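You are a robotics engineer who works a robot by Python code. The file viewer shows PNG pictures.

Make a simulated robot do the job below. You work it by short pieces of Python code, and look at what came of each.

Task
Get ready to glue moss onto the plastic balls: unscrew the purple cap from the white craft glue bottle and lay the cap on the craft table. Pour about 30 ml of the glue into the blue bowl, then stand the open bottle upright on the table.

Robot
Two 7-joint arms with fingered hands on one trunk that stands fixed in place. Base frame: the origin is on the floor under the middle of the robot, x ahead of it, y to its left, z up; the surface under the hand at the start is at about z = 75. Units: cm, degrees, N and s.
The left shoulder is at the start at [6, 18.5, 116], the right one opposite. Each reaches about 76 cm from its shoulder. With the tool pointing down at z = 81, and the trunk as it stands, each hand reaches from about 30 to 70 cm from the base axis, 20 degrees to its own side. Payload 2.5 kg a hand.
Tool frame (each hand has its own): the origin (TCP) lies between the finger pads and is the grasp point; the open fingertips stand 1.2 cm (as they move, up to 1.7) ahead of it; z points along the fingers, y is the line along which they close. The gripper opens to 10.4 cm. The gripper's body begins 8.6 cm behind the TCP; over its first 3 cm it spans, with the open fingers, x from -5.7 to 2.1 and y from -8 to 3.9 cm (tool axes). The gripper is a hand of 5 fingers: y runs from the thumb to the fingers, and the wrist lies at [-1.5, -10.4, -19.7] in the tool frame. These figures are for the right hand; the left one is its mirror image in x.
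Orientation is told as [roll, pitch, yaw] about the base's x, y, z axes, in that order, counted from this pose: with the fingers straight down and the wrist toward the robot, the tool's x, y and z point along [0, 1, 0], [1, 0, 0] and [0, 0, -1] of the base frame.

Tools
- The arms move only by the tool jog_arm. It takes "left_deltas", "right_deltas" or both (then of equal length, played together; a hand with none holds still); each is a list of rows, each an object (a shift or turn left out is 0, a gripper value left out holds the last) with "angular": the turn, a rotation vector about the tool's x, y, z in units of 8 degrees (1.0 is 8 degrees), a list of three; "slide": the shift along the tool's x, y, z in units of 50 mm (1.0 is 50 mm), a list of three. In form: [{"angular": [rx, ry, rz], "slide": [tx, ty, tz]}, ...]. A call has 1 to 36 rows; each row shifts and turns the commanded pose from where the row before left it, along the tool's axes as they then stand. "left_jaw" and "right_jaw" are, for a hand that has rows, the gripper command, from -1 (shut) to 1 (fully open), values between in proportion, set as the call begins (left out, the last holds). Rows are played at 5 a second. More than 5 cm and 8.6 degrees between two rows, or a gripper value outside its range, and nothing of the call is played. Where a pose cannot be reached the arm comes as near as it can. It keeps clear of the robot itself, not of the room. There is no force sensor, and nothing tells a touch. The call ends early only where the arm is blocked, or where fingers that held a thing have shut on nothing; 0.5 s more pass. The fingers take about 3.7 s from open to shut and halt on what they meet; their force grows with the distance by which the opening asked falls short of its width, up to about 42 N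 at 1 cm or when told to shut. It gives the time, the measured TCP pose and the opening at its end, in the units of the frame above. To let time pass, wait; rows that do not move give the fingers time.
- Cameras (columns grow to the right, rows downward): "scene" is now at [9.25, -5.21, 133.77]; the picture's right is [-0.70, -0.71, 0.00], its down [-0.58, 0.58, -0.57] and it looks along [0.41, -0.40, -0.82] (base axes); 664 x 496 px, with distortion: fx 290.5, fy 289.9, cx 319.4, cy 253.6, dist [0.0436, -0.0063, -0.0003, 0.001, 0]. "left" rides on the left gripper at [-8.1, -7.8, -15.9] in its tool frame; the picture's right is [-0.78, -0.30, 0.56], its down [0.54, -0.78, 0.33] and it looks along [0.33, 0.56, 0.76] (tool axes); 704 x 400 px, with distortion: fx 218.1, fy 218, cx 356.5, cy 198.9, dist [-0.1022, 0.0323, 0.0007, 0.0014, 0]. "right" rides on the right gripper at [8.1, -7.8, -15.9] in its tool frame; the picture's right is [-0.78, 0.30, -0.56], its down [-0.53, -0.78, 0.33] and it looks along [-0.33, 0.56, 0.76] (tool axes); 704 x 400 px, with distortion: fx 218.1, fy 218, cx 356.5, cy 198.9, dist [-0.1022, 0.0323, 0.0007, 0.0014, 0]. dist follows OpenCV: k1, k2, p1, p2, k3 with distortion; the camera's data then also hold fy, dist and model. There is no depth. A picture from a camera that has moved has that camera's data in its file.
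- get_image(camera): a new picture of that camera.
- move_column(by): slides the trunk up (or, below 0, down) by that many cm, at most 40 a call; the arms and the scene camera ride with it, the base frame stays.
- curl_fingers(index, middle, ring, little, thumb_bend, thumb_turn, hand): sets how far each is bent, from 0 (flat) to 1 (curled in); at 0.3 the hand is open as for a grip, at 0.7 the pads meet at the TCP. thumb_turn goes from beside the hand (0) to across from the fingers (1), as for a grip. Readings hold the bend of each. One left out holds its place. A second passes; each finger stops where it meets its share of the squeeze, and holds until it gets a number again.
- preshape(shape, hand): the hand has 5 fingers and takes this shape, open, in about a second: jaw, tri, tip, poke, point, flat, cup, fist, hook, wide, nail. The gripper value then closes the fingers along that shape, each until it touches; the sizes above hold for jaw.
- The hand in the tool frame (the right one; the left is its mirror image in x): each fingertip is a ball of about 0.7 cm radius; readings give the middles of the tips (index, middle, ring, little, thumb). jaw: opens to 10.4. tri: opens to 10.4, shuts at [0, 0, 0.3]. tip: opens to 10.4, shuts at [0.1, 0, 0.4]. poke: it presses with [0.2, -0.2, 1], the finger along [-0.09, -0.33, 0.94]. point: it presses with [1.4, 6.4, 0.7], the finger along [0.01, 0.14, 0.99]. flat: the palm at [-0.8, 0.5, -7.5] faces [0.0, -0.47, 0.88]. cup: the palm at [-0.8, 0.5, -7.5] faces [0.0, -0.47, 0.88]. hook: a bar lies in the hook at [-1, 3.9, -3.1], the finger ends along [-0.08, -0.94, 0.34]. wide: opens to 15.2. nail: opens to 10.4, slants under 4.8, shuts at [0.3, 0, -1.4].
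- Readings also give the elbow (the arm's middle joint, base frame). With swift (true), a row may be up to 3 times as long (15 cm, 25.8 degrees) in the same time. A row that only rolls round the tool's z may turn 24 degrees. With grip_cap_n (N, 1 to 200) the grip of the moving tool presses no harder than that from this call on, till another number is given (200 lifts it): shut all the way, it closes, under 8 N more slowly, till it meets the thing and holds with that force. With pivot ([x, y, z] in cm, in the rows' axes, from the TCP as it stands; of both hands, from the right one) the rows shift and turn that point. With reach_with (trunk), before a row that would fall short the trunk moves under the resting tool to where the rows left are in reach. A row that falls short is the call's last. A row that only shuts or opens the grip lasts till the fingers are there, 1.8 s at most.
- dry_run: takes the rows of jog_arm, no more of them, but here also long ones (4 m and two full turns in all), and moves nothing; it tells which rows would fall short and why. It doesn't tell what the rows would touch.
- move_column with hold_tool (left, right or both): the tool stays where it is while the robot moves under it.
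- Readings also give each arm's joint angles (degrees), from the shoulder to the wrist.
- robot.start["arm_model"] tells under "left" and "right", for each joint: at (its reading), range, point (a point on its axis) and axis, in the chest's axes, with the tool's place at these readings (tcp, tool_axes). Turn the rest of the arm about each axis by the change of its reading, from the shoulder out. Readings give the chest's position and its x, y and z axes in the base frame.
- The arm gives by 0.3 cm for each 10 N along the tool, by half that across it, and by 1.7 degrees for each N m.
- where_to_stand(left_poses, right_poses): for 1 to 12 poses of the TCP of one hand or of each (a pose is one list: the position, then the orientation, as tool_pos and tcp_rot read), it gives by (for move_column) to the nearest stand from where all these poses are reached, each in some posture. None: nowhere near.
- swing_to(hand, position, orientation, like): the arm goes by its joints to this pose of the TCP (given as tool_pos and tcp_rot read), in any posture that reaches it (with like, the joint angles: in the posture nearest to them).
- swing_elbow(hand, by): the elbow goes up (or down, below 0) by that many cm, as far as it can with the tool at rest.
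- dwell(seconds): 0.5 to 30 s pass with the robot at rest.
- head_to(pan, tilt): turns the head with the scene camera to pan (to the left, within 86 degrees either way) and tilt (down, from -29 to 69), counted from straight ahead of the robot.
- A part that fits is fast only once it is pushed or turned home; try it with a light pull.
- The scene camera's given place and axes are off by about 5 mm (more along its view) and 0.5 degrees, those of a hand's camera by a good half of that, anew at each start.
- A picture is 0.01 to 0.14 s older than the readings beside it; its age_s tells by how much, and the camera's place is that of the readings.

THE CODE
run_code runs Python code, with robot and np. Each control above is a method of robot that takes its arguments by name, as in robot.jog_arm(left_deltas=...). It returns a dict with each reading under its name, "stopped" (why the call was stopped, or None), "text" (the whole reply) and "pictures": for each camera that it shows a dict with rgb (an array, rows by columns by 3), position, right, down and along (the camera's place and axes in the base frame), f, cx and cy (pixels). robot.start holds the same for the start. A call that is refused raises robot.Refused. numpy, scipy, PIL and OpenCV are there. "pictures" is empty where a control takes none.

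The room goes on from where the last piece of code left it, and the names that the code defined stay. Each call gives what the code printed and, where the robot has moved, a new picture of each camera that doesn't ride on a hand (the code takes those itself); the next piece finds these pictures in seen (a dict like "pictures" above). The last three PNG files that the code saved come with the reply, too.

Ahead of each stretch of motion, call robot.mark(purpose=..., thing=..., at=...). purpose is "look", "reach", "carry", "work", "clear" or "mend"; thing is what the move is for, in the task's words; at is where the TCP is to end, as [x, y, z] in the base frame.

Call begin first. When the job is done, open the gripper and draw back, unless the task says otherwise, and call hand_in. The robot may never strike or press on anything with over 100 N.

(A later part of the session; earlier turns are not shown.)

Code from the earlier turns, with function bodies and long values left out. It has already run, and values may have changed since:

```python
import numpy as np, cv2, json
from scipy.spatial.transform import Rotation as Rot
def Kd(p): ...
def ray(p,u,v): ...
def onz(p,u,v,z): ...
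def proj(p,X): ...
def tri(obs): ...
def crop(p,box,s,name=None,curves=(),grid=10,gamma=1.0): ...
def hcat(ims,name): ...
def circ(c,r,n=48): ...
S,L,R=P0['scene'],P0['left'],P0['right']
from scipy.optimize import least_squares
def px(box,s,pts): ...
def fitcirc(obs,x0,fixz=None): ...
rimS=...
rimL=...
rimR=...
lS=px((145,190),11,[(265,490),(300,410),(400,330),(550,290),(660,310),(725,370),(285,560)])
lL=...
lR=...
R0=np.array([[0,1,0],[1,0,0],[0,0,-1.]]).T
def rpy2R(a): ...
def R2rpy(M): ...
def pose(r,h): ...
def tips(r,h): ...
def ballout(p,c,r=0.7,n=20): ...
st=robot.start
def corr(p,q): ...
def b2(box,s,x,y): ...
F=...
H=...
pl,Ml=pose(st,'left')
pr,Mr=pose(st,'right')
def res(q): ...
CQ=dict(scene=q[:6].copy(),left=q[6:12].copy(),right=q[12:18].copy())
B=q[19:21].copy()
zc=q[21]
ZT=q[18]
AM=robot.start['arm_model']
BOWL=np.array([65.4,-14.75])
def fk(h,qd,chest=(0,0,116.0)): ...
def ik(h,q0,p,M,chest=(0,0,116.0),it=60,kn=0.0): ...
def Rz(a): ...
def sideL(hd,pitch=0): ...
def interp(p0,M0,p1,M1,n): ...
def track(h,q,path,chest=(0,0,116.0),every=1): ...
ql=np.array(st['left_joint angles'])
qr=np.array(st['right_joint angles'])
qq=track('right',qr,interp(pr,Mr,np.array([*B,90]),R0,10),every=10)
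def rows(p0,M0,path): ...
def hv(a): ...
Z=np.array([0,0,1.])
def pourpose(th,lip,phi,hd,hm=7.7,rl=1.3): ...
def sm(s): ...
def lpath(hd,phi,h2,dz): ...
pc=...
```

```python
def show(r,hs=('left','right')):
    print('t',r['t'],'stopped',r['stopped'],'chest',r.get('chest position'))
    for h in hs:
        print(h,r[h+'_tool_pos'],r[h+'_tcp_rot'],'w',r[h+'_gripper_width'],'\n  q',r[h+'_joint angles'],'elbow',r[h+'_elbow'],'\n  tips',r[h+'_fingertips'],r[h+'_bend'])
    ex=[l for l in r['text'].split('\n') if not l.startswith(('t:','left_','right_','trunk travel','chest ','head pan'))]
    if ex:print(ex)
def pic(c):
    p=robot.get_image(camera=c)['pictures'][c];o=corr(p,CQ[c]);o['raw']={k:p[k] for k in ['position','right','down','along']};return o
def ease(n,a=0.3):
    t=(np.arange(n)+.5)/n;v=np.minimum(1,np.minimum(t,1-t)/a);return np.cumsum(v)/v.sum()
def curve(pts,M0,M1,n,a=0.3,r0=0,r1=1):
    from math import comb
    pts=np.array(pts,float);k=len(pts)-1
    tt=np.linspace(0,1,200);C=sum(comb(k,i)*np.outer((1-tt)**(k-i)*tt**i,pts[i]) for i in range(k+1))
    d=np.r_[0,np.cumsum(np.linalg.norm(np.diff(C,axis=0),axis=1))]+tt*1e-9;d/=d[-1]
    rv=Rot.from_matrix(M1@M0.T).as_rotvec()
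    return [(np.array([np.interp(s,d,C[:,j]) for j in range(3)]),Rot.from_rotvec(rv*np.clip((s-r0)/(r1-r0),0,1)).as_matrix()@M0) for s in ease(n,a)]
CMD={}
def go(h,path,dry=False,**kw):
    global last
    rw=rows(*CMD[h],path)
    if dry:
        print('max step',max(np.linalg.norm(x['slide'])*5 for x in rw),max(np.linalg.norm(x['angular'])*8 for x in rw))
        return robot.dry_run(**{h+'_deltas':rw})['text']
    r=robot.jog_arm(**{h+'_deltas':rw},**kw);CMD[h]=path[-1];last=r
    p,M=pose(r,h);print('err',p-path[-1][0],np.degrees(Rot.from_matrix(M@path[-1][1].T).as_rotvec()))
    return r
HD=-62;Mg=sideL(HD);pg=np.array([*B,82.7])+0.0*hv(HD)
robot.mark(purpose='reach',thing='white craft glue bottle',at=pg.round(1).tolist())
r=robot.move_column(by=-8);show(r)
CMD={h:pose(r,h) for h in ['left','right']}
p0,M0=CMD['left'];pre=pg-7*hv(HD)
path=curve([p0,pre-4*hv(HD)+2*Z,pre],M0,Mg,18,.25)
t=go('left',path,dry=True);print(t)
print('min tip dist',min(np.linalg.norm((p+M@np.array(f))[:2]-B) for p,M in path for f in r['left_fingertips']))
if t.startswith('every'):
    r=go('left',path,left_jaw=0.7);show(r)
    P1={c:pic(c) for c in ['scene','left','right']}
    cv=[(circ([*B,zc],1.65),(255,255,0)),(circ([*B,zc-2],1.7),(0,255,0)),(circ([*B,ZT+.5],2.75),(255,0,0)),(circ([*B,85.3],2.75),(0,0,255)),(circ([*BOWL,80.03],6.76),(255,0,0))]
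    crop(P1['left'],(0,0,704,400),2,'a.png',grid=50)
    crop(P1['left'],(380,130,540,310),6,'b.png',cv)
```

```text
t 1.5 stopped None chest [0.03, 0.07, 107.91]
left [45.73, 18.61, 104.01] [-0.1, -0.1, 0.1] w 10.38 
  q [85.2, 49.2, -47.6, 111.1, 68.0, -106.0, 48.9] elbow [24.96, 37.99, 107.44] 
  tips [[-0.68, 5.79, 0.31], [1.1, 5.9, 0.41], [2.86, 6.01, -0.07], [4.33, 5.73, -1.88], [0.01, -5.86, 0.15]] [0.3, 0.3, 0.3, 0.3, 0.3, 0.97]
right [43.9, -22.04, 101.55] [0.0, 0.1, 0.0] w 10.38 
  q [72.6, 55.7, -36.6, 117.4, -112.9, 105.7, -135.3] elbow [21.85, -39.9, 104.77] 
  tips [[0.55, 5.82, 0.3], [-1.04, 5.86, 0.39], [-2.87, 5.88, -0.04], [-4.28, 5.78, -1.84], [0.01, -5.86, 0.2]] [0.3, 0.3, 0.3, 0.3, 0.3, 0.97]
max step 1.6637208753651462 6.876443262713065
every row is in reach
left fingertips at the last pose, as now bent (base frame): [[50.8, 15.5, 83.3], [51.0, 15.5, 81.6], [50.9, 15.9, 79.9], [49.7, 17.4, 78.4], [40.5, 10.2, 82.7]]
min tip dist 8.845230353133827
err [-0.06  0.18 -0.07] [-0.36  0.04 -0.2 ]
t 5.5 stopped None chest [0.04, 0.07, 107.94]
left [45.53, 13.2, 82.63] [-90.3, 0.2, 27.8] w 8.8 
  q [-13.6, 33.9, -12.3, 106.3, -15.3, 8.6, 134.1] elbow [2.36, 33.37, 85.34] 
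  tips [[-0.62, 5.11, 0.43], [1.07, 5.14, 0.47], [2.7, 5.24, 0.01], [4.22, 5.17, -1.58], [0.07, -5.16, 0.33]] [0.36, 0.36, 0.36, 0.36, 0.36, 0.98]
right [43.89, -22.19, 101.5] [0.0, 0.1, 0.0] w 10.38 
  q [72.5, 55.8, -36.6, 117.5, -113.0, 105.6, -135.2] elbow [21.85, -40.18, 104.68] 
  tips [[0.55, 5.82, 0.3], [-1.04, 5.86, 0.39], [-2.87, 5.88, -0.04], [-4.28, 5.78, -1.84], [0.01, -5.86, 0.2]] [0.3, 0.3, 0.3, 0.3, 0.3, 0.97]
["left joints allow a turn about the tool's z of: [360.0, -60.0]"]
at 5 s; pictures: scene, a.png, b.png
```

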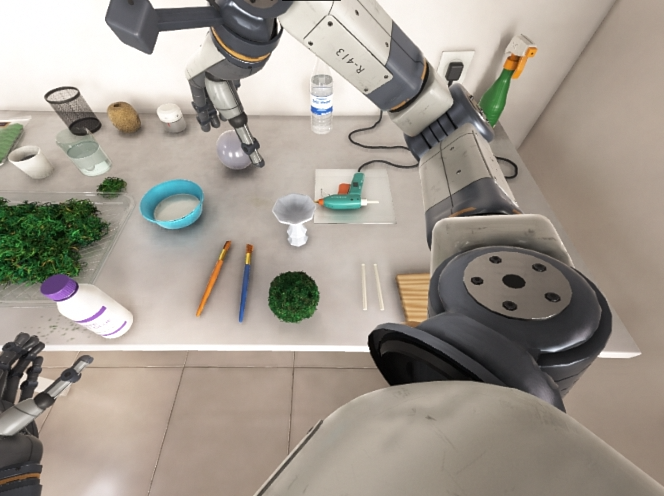

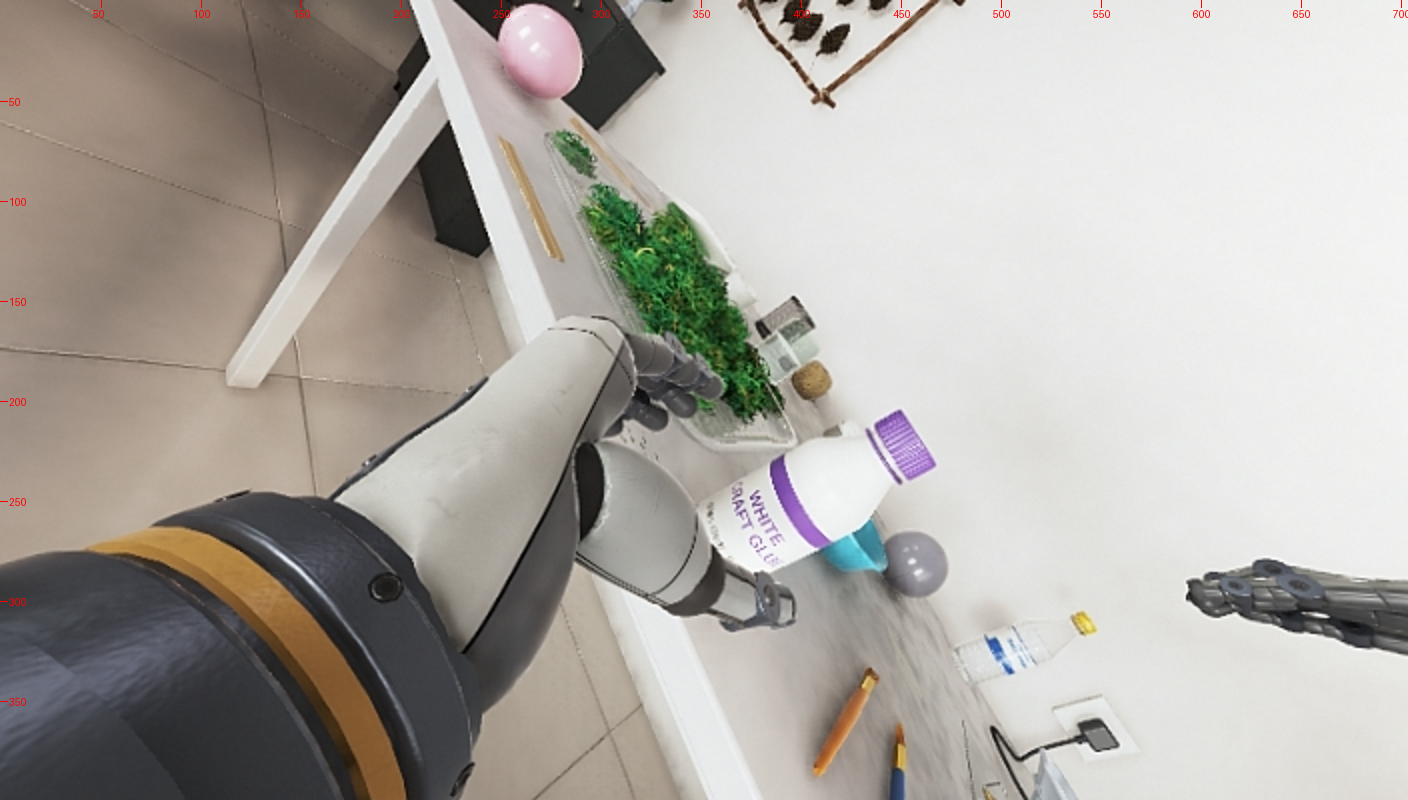

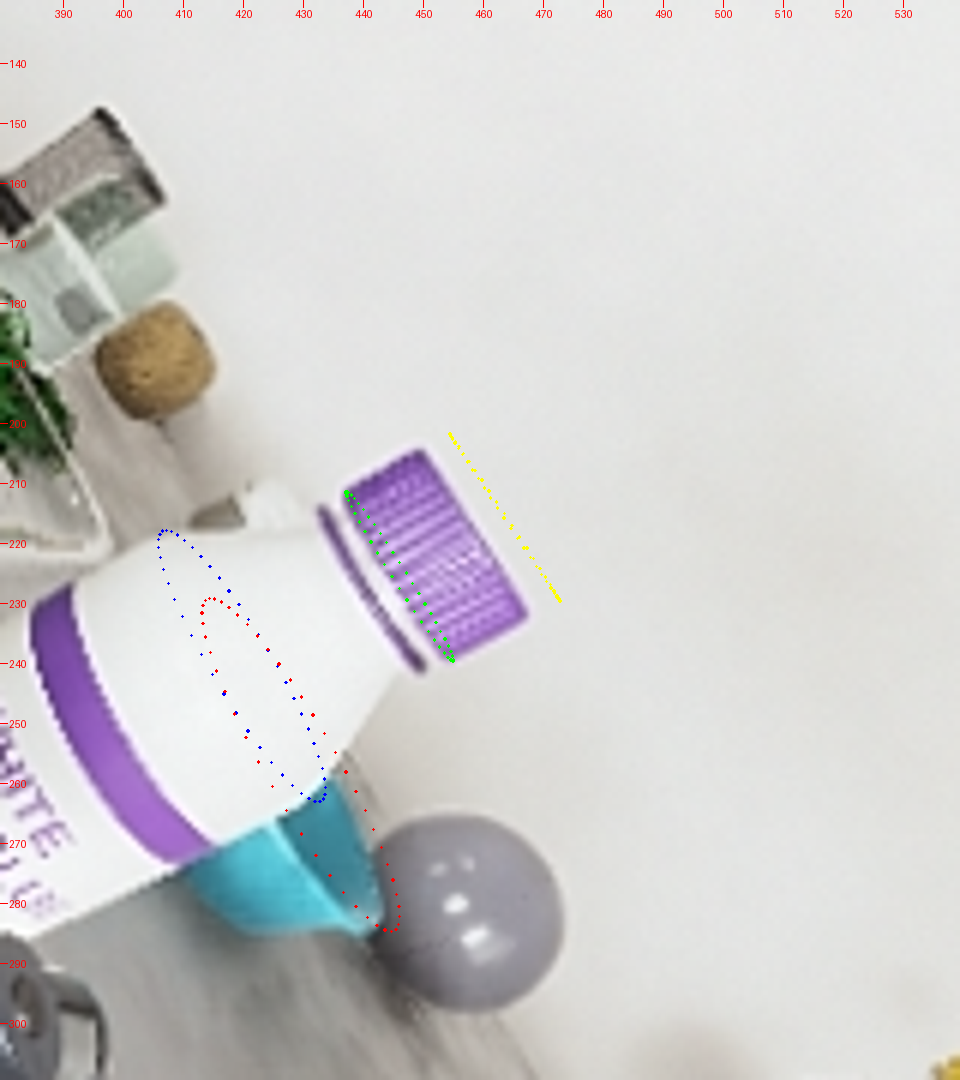

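```python
def rawp(p): o=dict(p);o.update(p['raw']);return o
views={'S':('scene',S),'L':('left',L),'R':('right',R),'L1':('left',rawp(P1['left']))}
F[0]['L1']=(458.4,218.2);F[1]['L1']=(409.3,387.2);F[3]['L1']=(437.3,335.3);F[4]['L1']=(450,362.3)
F[9]['L1']=(281.3,129.8);F[10]['L1']=(275.3,128.8)
F.append(dict(S=(242.6,174.6),L1=(457.2,281.6),R=(360.2,198.3)))
CIRC=[dict(S=rimS,L=rimL,R=rimR,L1=[(441.5,284.3),(443.6,280),(439,267.5)]),dict(S=lS,L=lL[:-4],R=lR[1:-1])]
ci={'scene':0,'left':1,'right':2}
def res(q):
    cams={c:corr(v[1],q[6*ci[v[0]]:6*ci[v[0]]+6]) for c,v in views.items()}
    o=list(q[:6]/[.35,.35,.6,.35,.35,.35])+list(q[6:12]/[.22,.22,.35,.22,.22,.22])+list(q[12:18]/[.22,.22,.35,.22,.22,.22])
    zt=q[18];o.append((zt-75)/.5);k=19
    for f in F:
        X=q[k:k+3];k+=3
        for c in views:
            if c in f:o+=list((proj(cams[c],X)[0]-f[c])/.7)
        if 'dz' in f:o.append((X[2]-zt-f['dz'])/(.15 if f['dz']>.1 else .03))
    for f in H:
        X=q[k:k+3];k+=3;o+=list((X-f['x'])/f['s'])
        for c in 'SLR':
            if c in f:
                W=pl+Ml@(X*[-1,1,1]) if c=='L' else pr+Mr@X
                o+=list((proj(cams[c],W)[0]-f[c])/.8)
    for ob in CIRC:
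        cq=q[k:k+4];k+=4
        for c,pts in ob.items():
            for u,v in pts:
                X=onz(cams[c],u,v,cq[2]);o.append((np.hypot(*(X[:2]-cq[:2]))-cq[3])/(.25 if c!='L1' else .8))
    return np.array(o)
X0=[tri([(views[c][1],*f[c]) for c in views if c in f])[0] for f in F]
q0=np.concatenate([np.zeros(18),[75.],*X0,*[f['x'] for f in H],[65.6,-15,79.5,6.8],[65.6,-15,76.5,5.2]])
sol=least_squares(res,q0,loss='soft_l1');q=sol.x
print(q[:18].reshape(3,6),'table',q[18],'cap',q[19:22],'rim',q[-8:-4],'liq',q[-4:],np.sqrt(np.mean(sol.fun**2)))
sd=np.sqrt(np.diag(np.linalg.inv(sol.jac.T@sol.jac)));print(sd[18:22],sd[-8:])
CQ=dict(scene=q[:6].copy(),left=q[6:12].copy(),right=q[12:18].copy())
def recal(p,c): o=corr(rawp(p),CQ[c]);return o
P1={c:recal(P1[c],c) for c in P1}
B=q[19:21].copy();zc=q[21];ZT=q[18];RIM=q[-8:-4].copy();LIQ=q[-4:].copy();BOWL=RIM[:2]
cv=[(circ([*B,zc],1.65),(255,255,0)),(circ([*B,zc-1.45],1.68),(0,255,0)),(circ([*B,ZT+.5],2.75),(255,0,0)),(circ([*B,84.8],2.75),(0,0,255)),(circ(RIM[:3],RIM[3]),(255,0,0)),(circ(LIQ[:3],LIQ[3]),(255,0,255))]
crop(P1['left'],(340,190,490,310),8,'a.png',cv)
crop(P1['scene'],(30,170,220,345),6,'b.png',cv)
crop(P1['right'],(40,90,330,200),5,'c.png',cv)
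```

```text
[[ 0.27 -0.28 -0.71 -0.2  -0.14 -0.29]
 [-0.48 -0.11  0.3  -0.11 -0.13  0.  ]
 [-0.12  0.19  0.05 -0.26 -0.09 -0.14]] table 74.82587381272668 cap [49.    6.87 89.91] rim [ 65.67 -14.92  79.48   6.81] liq [ 65.56 -14.83  76.44   5.2 ] 0.5750087469887972
[0.14 0.15 0.08 0.1 ] [0.22 0.1  0.18 0.05 0.28 0.13 0.34 0.1 ]
at 5 s; pictures: a.png, b.png, c.png
```

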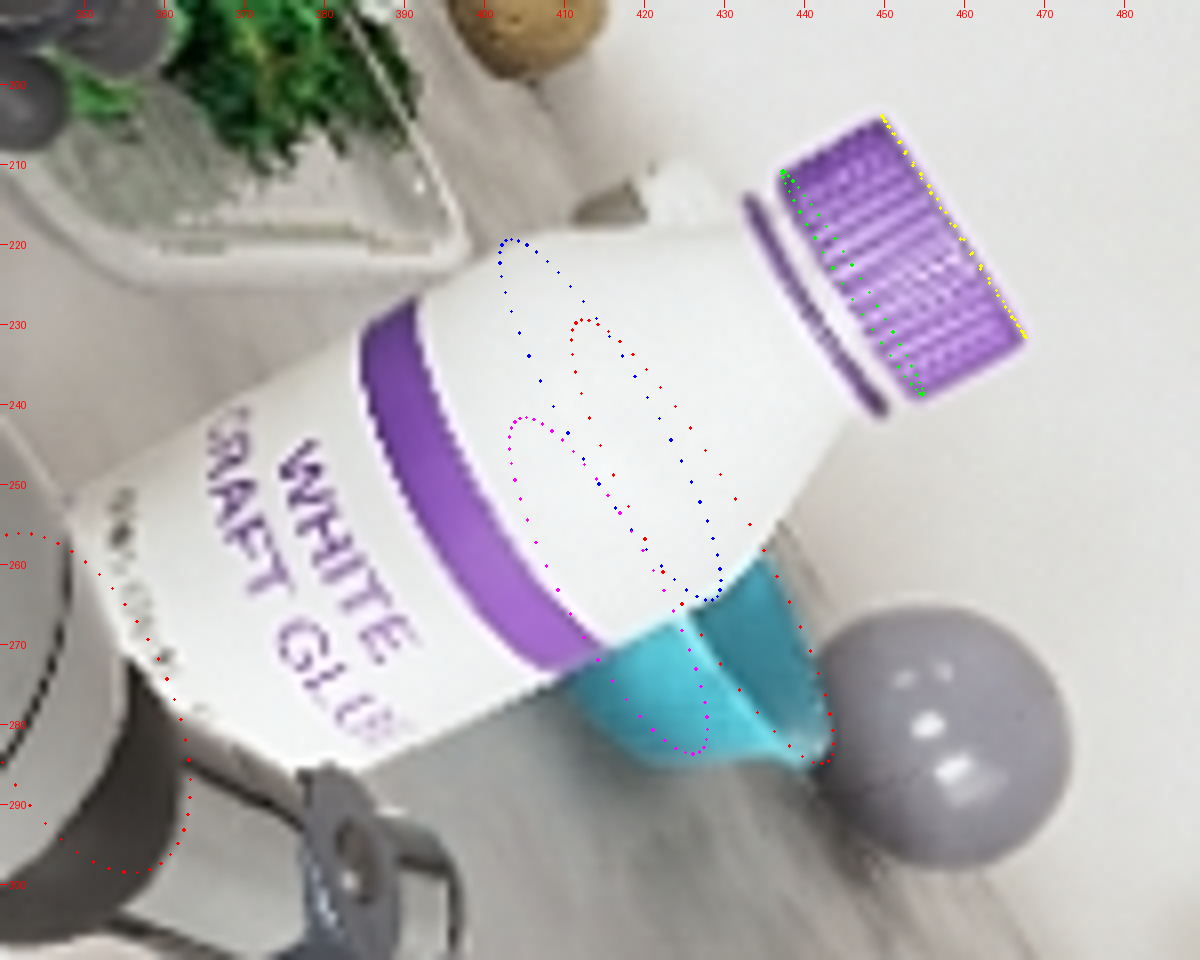

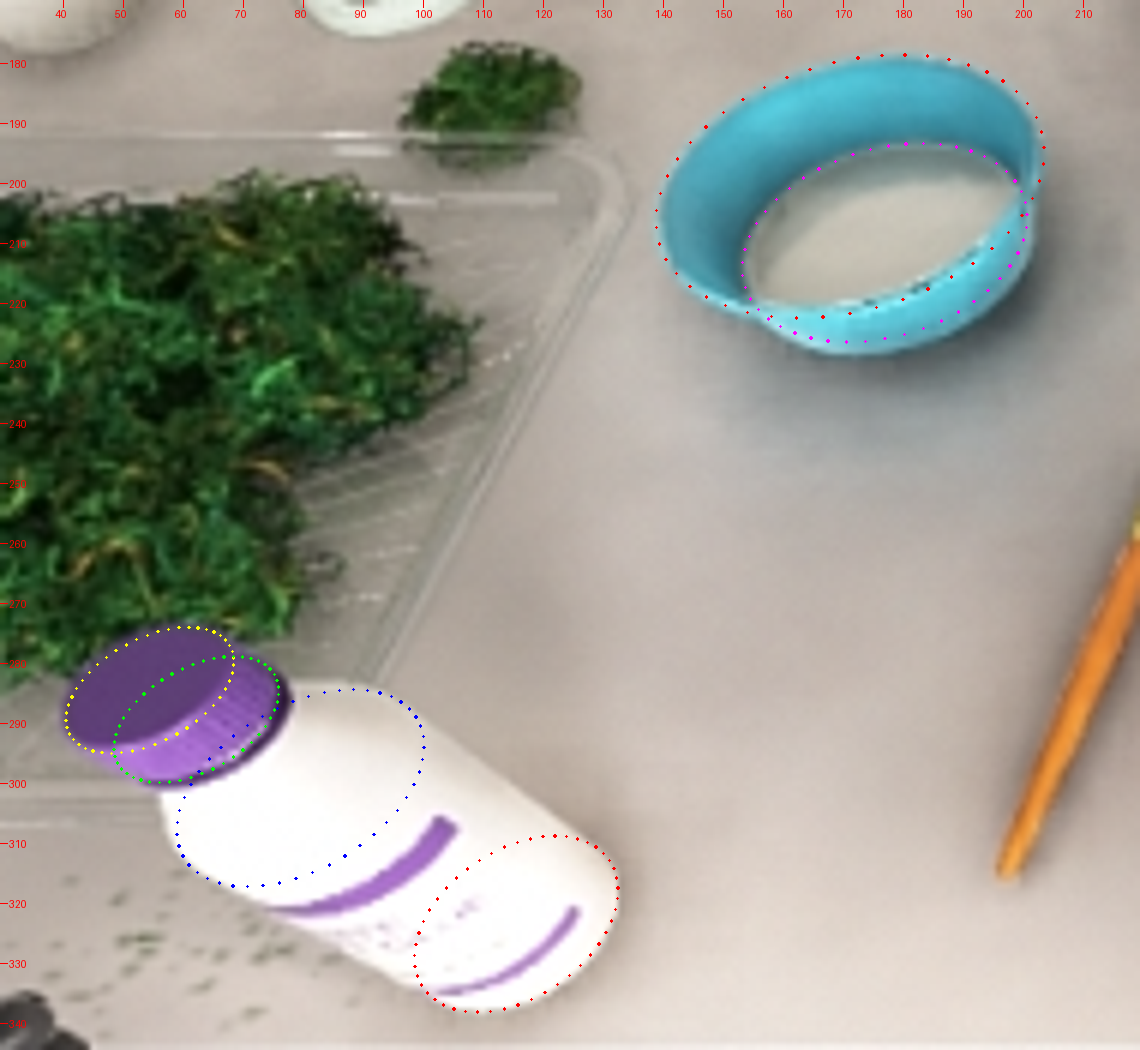

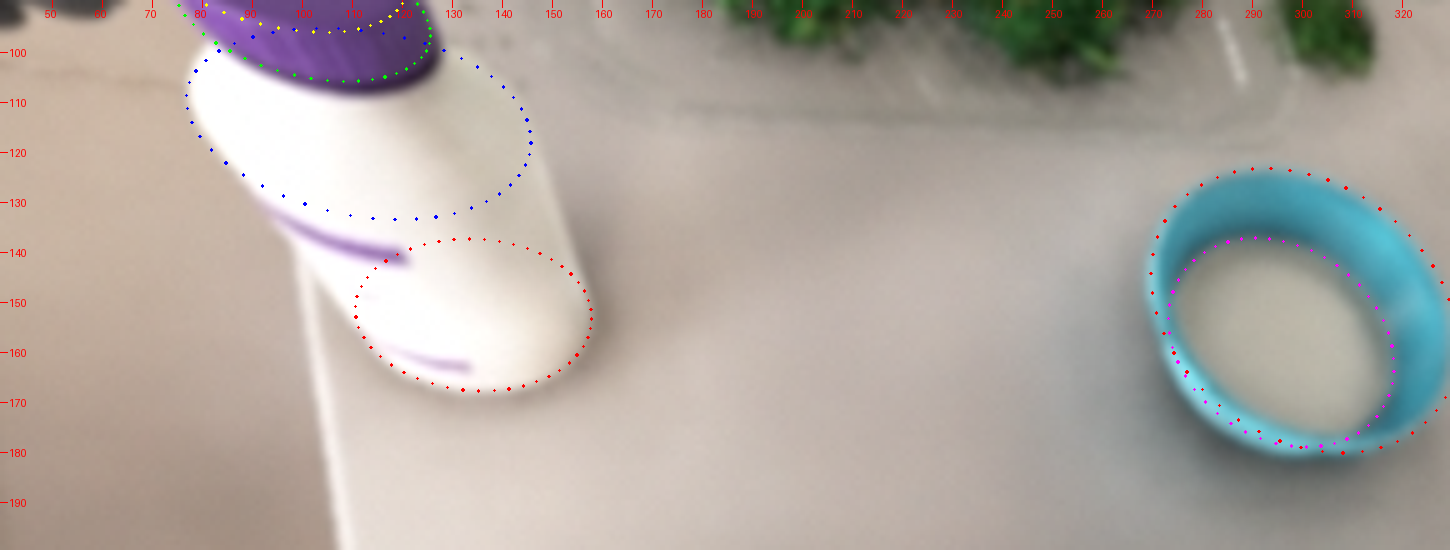

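```python
CMD['left']=(CMD['left'][0]+[-0.03,0.12,-0.04],Rot.from_rotvec(np.radians([-0.1,0,-0.1])).as_matrix()@CMD['left'][1])
CMD['right']=(np.array([43.92,-22.17,101.48]),R0.copy())
pg=np.array([*B,82.3])-0.1*hv(HD)
robot.mark(purpose='reach',thing='white craft glue bottle',at=pg.round(1).tolist())
p0,M0=CMD['left']
r=go('left',curve([p0,pg],M0,Mg,7,.4));show(r,['left'])
P2={c:pic(c) for c in ['scene','left']}
r=go('left',[(pg,Mg)],left_jaw=-1);show(r,['left'])
P3={c:pic(c) for c in ['scene','left','right']}
cv=[(circ([*B,zc],1.65),(255,255,0)),(circ([*B,zc-1.45],1.68),(0,255,0)),(circ([*B,ZT+.5],2.75),(255,0,0)),(circ([*B,84.8],2.75),(0,0,255))]
hcat([crop(P2['left'],(300,150,470,330),5,None,cv),crop(P3['left'],(300,150,470,330),5,None,cv)],'a.png')
crop(P3['scene'],(20,260,160,380),8,'b.png',cv)
```

```text
err [ 0.14 -0.06 -0.03] [-0.22 -0.01 -0.2 ]
t 7.1 stopped None chest [0.04, 0.07, 107.94]
left [49.09, 6.89, 82.27] [-90.2, 0.1, 27.8] w 8.8 
  q [-2.8, 25.1, -21.5, 101.0, -17.4, 1.9, 129.7] elbow [6.77, 29.32, 83.21] 
  tips [[-0.62, 5.11, 0.43], [1.07, 5.14, 0.47], [2.7, 5.24, 0.01], [4.22, 5.17, -1.58], [0.07, -5.16, 0.33]] [0.36, 0.36, 0.36, 0.36, 0.36, 0.98]
["left joints allow a turn about the tool's z of: [360.0, -200.0]"]
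err [ 0.18 -0.14 -0.07] [-0.27 -0.14 -0.2 ]
t 9.4 stopped None chest [0.04, 0.07, 107.95]
left [49.13, 6.81, 82.23] [-90.3, 0.0, 27.8] w 3.82 
  q [-2.8, 25.1, -21.4, 101.1, -17.4, 2.0, 129.6] elbow [6.71, 29.18, 83.27] 
  tips [[-0.29, 2.87, 0.39], [1.15, 2.85, 0.4], [2.83, 2.82, 0.03], [4.29, 2.58, -1.21], [-0.18, -3.11, 0.18]] [0.53, 0.53, 0.54, 0.57, 0.55, 0.99]
["left joints allow a turn about the tool's z of: [360.0, -200.0]"]
at 9 s; pictures: scene, a.png, b.png
```

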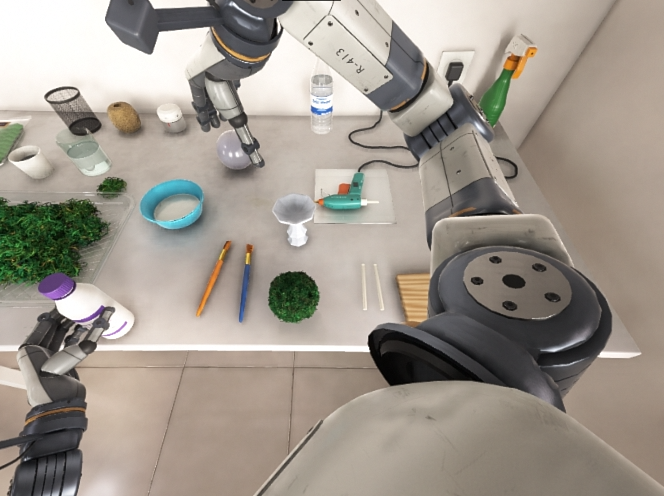

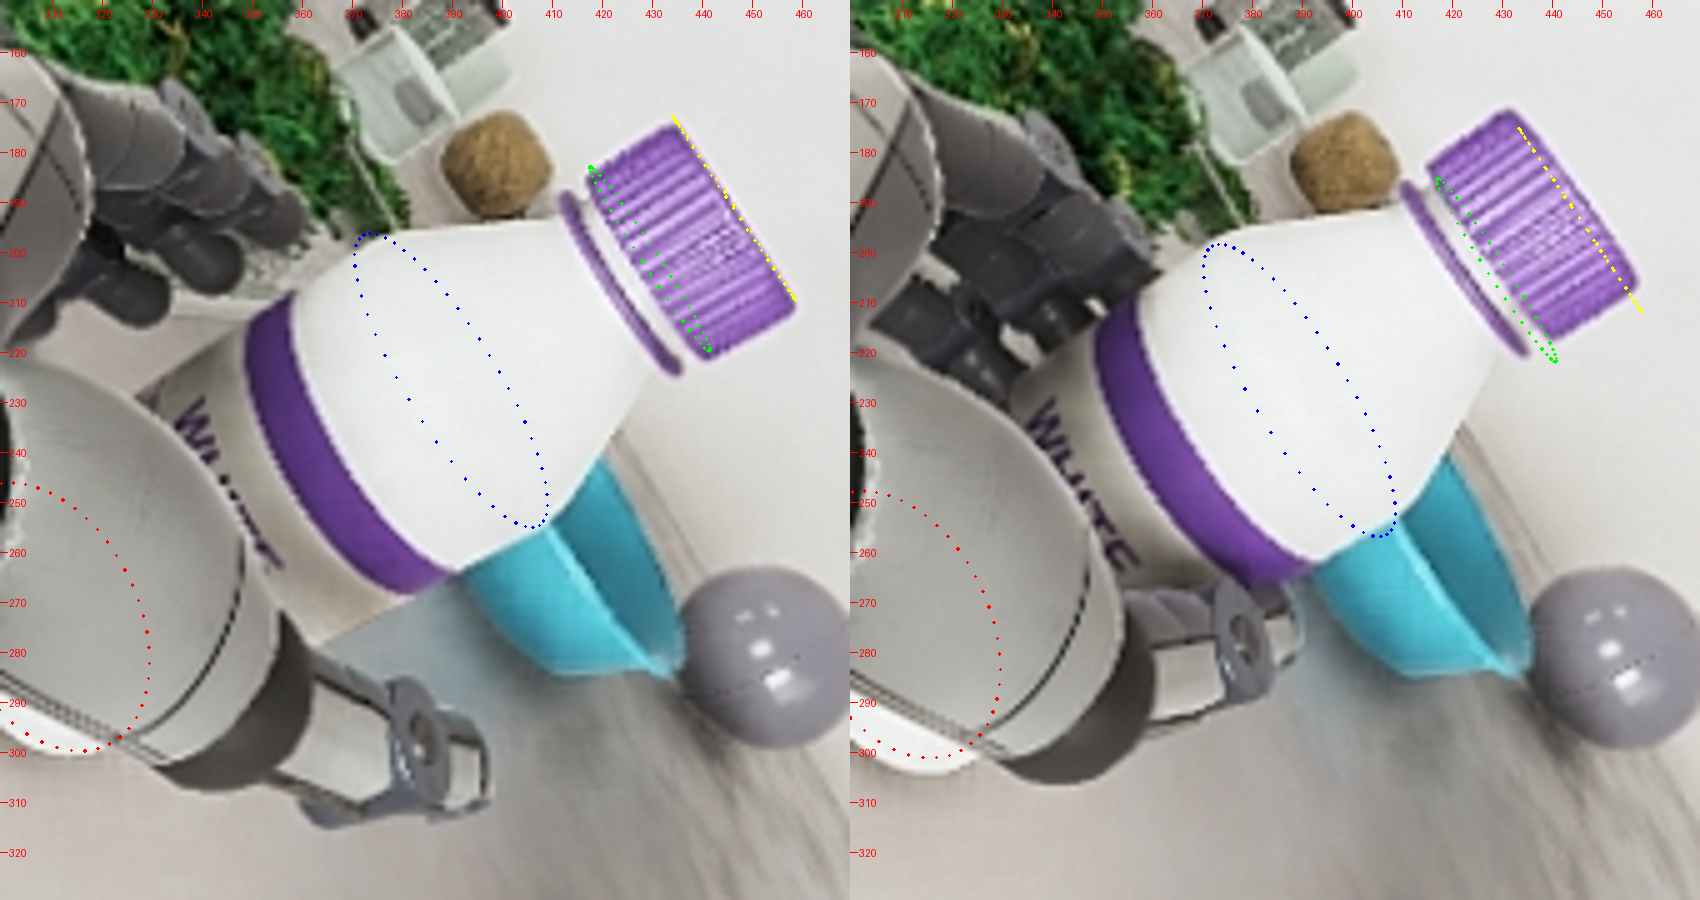

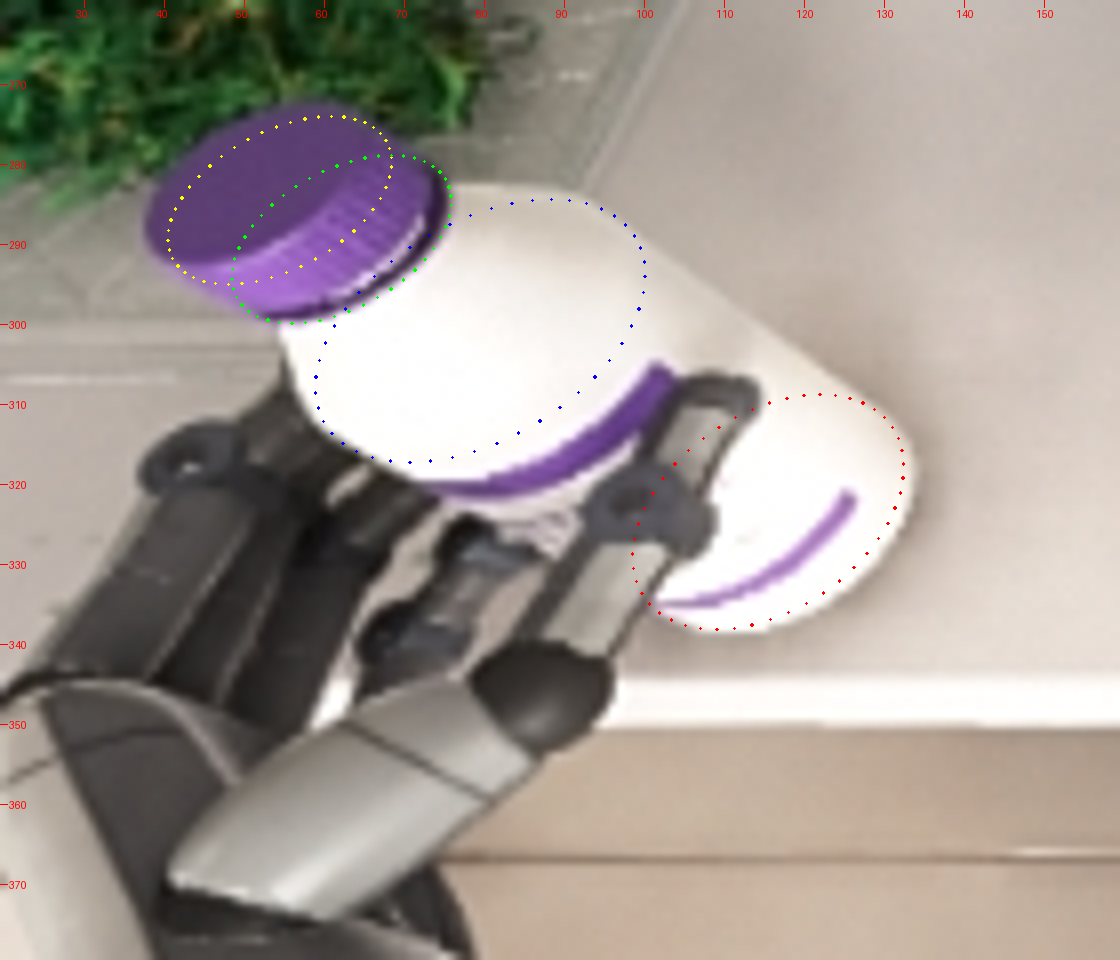

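```python
c1,e=tri([(P3['left'],444.5,188.8),(P3['scene'],52.0,282.2)]);print(c1,e)
axb=c1-np.array([B[0]-.1,B[1]-.08,ZT]);axb/=np.linalg.norm(axb);print(axb)
def tiltR(a):
    v=np.cross(Z,a);s=np.linalg.norm(v);return Rot.from_rotvec(v/max(s,1e-9)*np.arcsin(s)).as_matrix()
TB=tiltR(axb)
def capM(y): return TB@Rz(y)@R0
Y0,Y1=-48,54
hov=c1+axb*3.0
p0,M0=CMD['right']
path=curve([p0,hov+[-1,-5,7],hov],M0,capM(Y0),15,.3)
t=go('right',path,dry=True);print(t)
t2=go('right',path+[(c1,capM(a)) for a in [Y0,0,Y1,0,Y0,0,Y1]],dry=True);print(t2)
if t.startswith('every'):
    robot.mark(purpose='reach',thing='purple cap',at=c1.round(1).tolist())
    r=robot.preshape(shape='tri',hand='right');show(r)
    r=go('right',path,right_jaw=0.05);show(r)
    P4={c:pic(c) for c in ['scene','left','right']}
    cv=[(circ(c1,1.65),(255,255,0))]
    crop(P4['left'],(330,80,560,300),5,'a.png',cv+[(ballout(P4['left'],c),(255,0,0)) for c in tips(r,'right')])
    crop(P4['right'],(280,160,450,330),6,'b.png',cv+[(ballout(P4['right'],c),(255,0,0)) for c in tips(r,'right')])
```

```text
[49.43  6.95 90.04] [0.014037566248147535, 0.014037566248132781]
[0.04 0.01 1.  ]
max step 2.992879612212515 4.551515230688158
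every row is in reach
right fingertips at the last pose, as now bent (base frame): [[53.9, 3.1, 92.6], [52.7, 1.9, 92.6], [51.4, 0.7, 93.0], [50.3, -0.1, 95.0], [45.6, 11.4, 92.9]]
max step 2.9999999999999942 54.000000000000014
every row is in reach
right fingertips at the last pose, as now bent (base frame): [[52.4, 12.0, 89.6], [53.8, 11.1, 89.4], [55.2, 10.1, 89.8], [56.4, 9.1, 91.7], [46.0, 2.2, 90.0]]
t 10.3 stopped None chest [0.04, 0.07, 107.94]
left [49.1, 6.77, 82.35] [-90.1, 0.1, 27.8] w 3.56 
  q [-2.9, 25.1, -21.5, 101.1, -17.3, 1.8, 129.7] elbow [6.71, 29.18, 83.27] 
  tips [[-0.75, 2.85, 0.34], [1.12, 2.99, 0.37], [2.71, 2.75, -0.04], [4.22, 2.53, -1.18], [-0.18, -3.11, 0.18]] [0.53, 0.54, 0.54, 0.58, 0.55, 0.99]
right [43.9, -22.2, 101.49] [0.0, 0.1, 0.0] w 10.23 
  q [72.5, 55.8, -36.6, 117.5, -113.0, 105.6, -135.2] elbow [21.85, -40.18, 104.68] 
  tips [[0.87, 5.78, 0.3], [-0.85, 5.89, 0.38], [-2.47, -0.72, -5.2], [-3.64, -0.87, -5.67], [0.01, -5.86, 0.2]] [0.31, 0.3, 0.93, 0.93, 0.3, 0.97]
err [0.03 0.23 0.13] [0.02 0.13 0.22]
t 13.7 stopped None chest [-0.08, 0.03, 108.09]
left [49.05, 6.88, 82.25] [-90.2, 0.1, 27.8] w 3.56 
  q [-2.9, 25.1, -21.5, 101.2, -17.4, 1.8, 129.8] elbow [6.71, 29.18, 83.27] 
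  tips [[-0.49, 2.8, 0.43], [1.11, 2.82, 0.42], [2.82, 2.8, -0.05], [4.22, 2.53, -1.18], [0.09, -3.17, 0.25]] [0.54, 0.54, 0.54, 0.58, 0.55, 1.0]
right [49.57, 7.21, 93.17] [-2.0, 1.0, -47.8] w 5.34 
  q [101.3, -15.0, -95.7, 54.6, -108.3, 106.4, -68.4] elbow [31.11, -9.69, 112.94] 
  tips [[0.75, 3.41, 0.41], [-0.91, 3.32, 0.38], [-2.5, -0.75, -5.54], [-3.77, -0.83, -6.18], [0.01, -3.44, 0.24]] [0.49, 0.49, 0.95, 0.96, 0.5, 1.0]
["right joints allow a turn about the tool's z of: [10.0, -100.0]"]
at 14 s; pictures: scene, a.png, b.png
```

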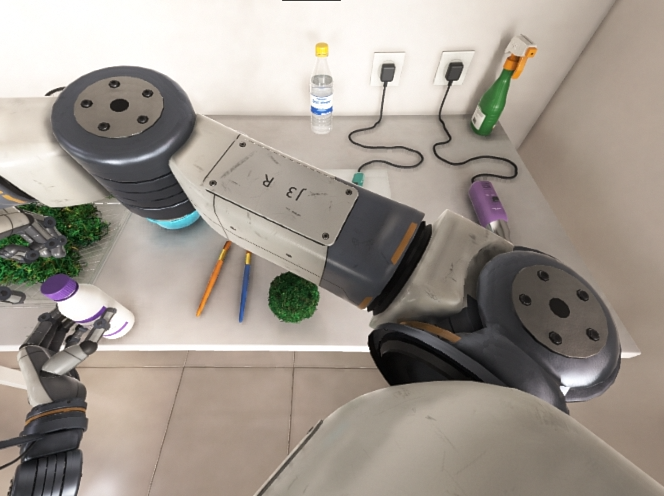

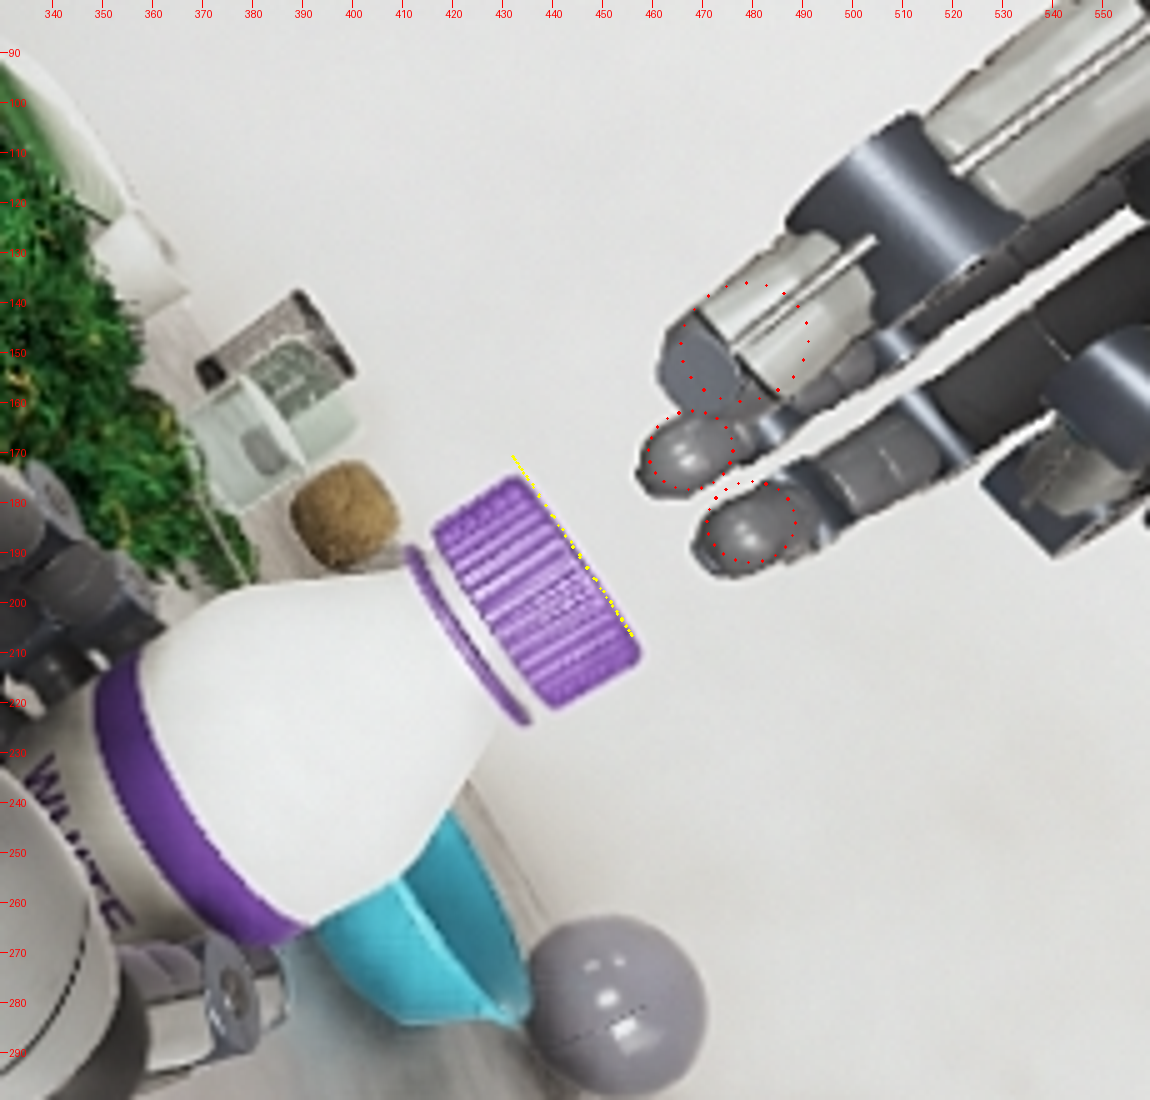

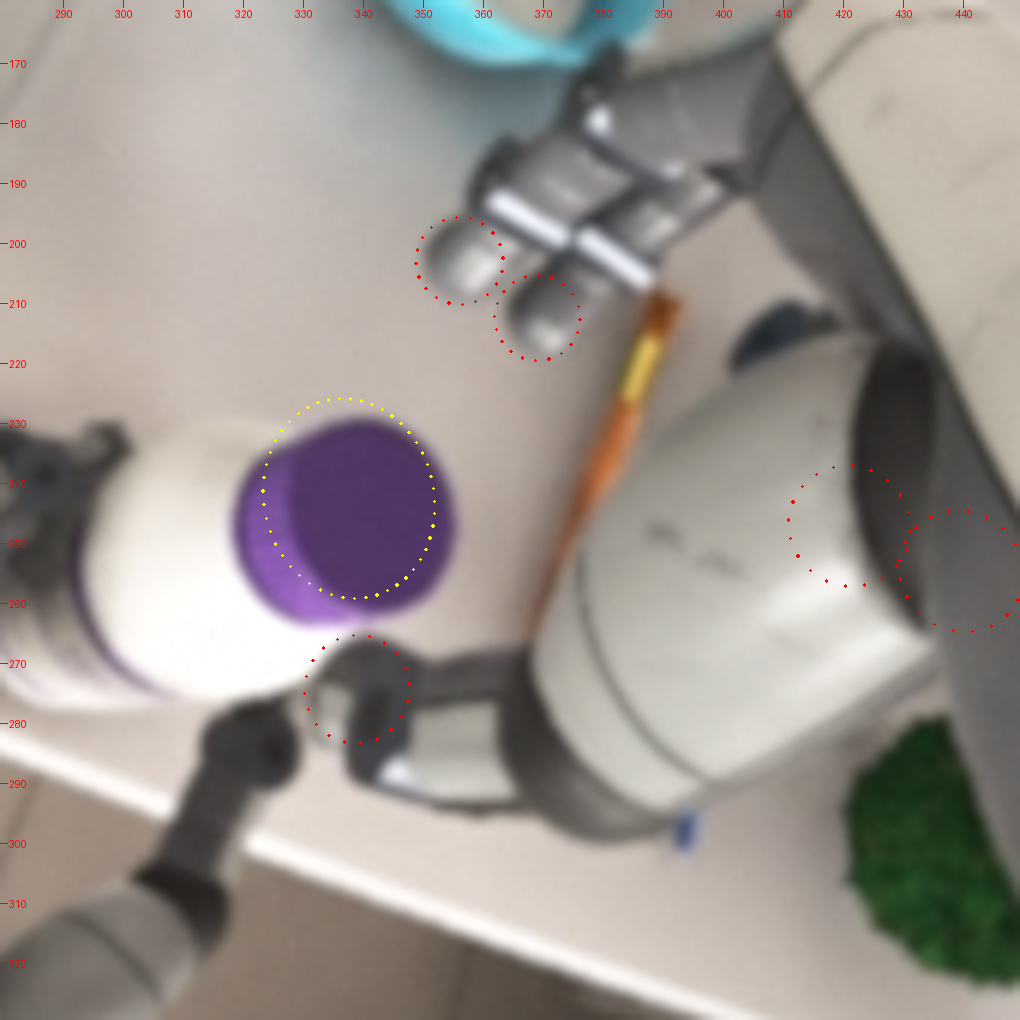

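```python
c1,e=tri([(P4['left'],445.3,192.8),(P4['right'],341.5,245.5)]);print(c1,e,onz(P4['right'],341.5,245.5,89.95))
CMD['right']=(CMD['right'][0]+[0.02,0.1,0.06],CMD['right'][1])
C=np.array([*(0.5*(c1[:2]+B)),89.95]);print(C)
TB=np.eye(3)
if np.linalg.norm(c1[:2]-B)<0.4:
    pc=C+[0,0,-0.25]
    p0,M0=CMD['right']
    robot.mark(purpose='reach',thing='purple cap',at=pc.round(1).tolist())
    r=go('right',curve([p0,pc],M0,capM(Y0),4,.4));show(r,['right'])
    r=go('right',[CMD['right']],right_jaw=-1);show(r)
    P5={c:pic(c) for c in ['scene','left','right']}
    cv=[(circ(C,1.65),(255,255,0))]
    crop(P5['left'],(330,80,560,300),5,'a.png',cv)
    crop(P5['right'],(280,160,450,330),6,'b.png',cv)
```

```text
[49.04  6.75 89.98] [0.06579803629754186, 0.06579803629753102] [49.    6.66 89.95]
[49.02  6.81 89.95]
err [ 0.09 -0.2   0.08] [ 0.02  0.28 -0.4 ]
t 14.8 stopped None chest [-0.08, 0.02, 108.09]
right [49.11, 6.61, 89.78] [-0.2, 0.2, -48.4] w 5.34 
  q [97.8, -12.2, -98.1, 62.3, -110.3, 104.3, -60.9] elbow [31.72, -10.85, 111.34] 
  tips [[0.75, 3.41, 0.41], [-0.91, 3.32, 0.38], [-2.5, -0.75, -5.54], [-3.77, -0.83, -6.18], [0.01, -3.44, 0.24]] [0.49, 0.49, 0.95, 0.96, 0.5, 1.0]
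["right joints allow a turn about the tool's z of: [20.0, -100.0]"]
err [ 0.13 -0.17  0.07] [ 0.09  0.35 -0.3 ]
t 16.7 stopped None chest [-0.06, 0.03, 108.09]
left [49.07, 6.88, 82.26] [-90.1, -0.1, 27.8] w 3.49 
  q [-2.8, 25.2, -21.5, 101.1, -17.4, 2.0, 129.7] elbow [6.71, 29.18, 83.27] 
  tips [[-0.49, 2.8, 0.43], [1.24, 2.88, 0.4], [2.8, 2.84, 0.01], [4.27, 2.61, -1.19], [0.09, -3.17, 0.25]] [0.54, 0.53, 0.54, 0.57, 0.55, 1.0]
right [49.15, 6.64, 89.77] [-0.2, 0.3, -48.3] w 2.16 
  q [97.8, -12.3, -98.1, 62.2, -110.3, 104.3, -61.1] elbow [31.72, -10.85, 111.34] 
  tips [[0.85, 1.8, 0.44], [-1.09, 1.74, 0.3], [-2.47, -0.64, -6.06], [-3.6, -0.75, -6.52], [0.14, -2.07, 0.28]] [0.62, 0.62, 0.98, 0.99, 0.59, 1.0]
["right joints allow a turn about the tool's z of: [20.0, -100.0]"]
at 17 s; pictures: scene, a.png, b.png
```

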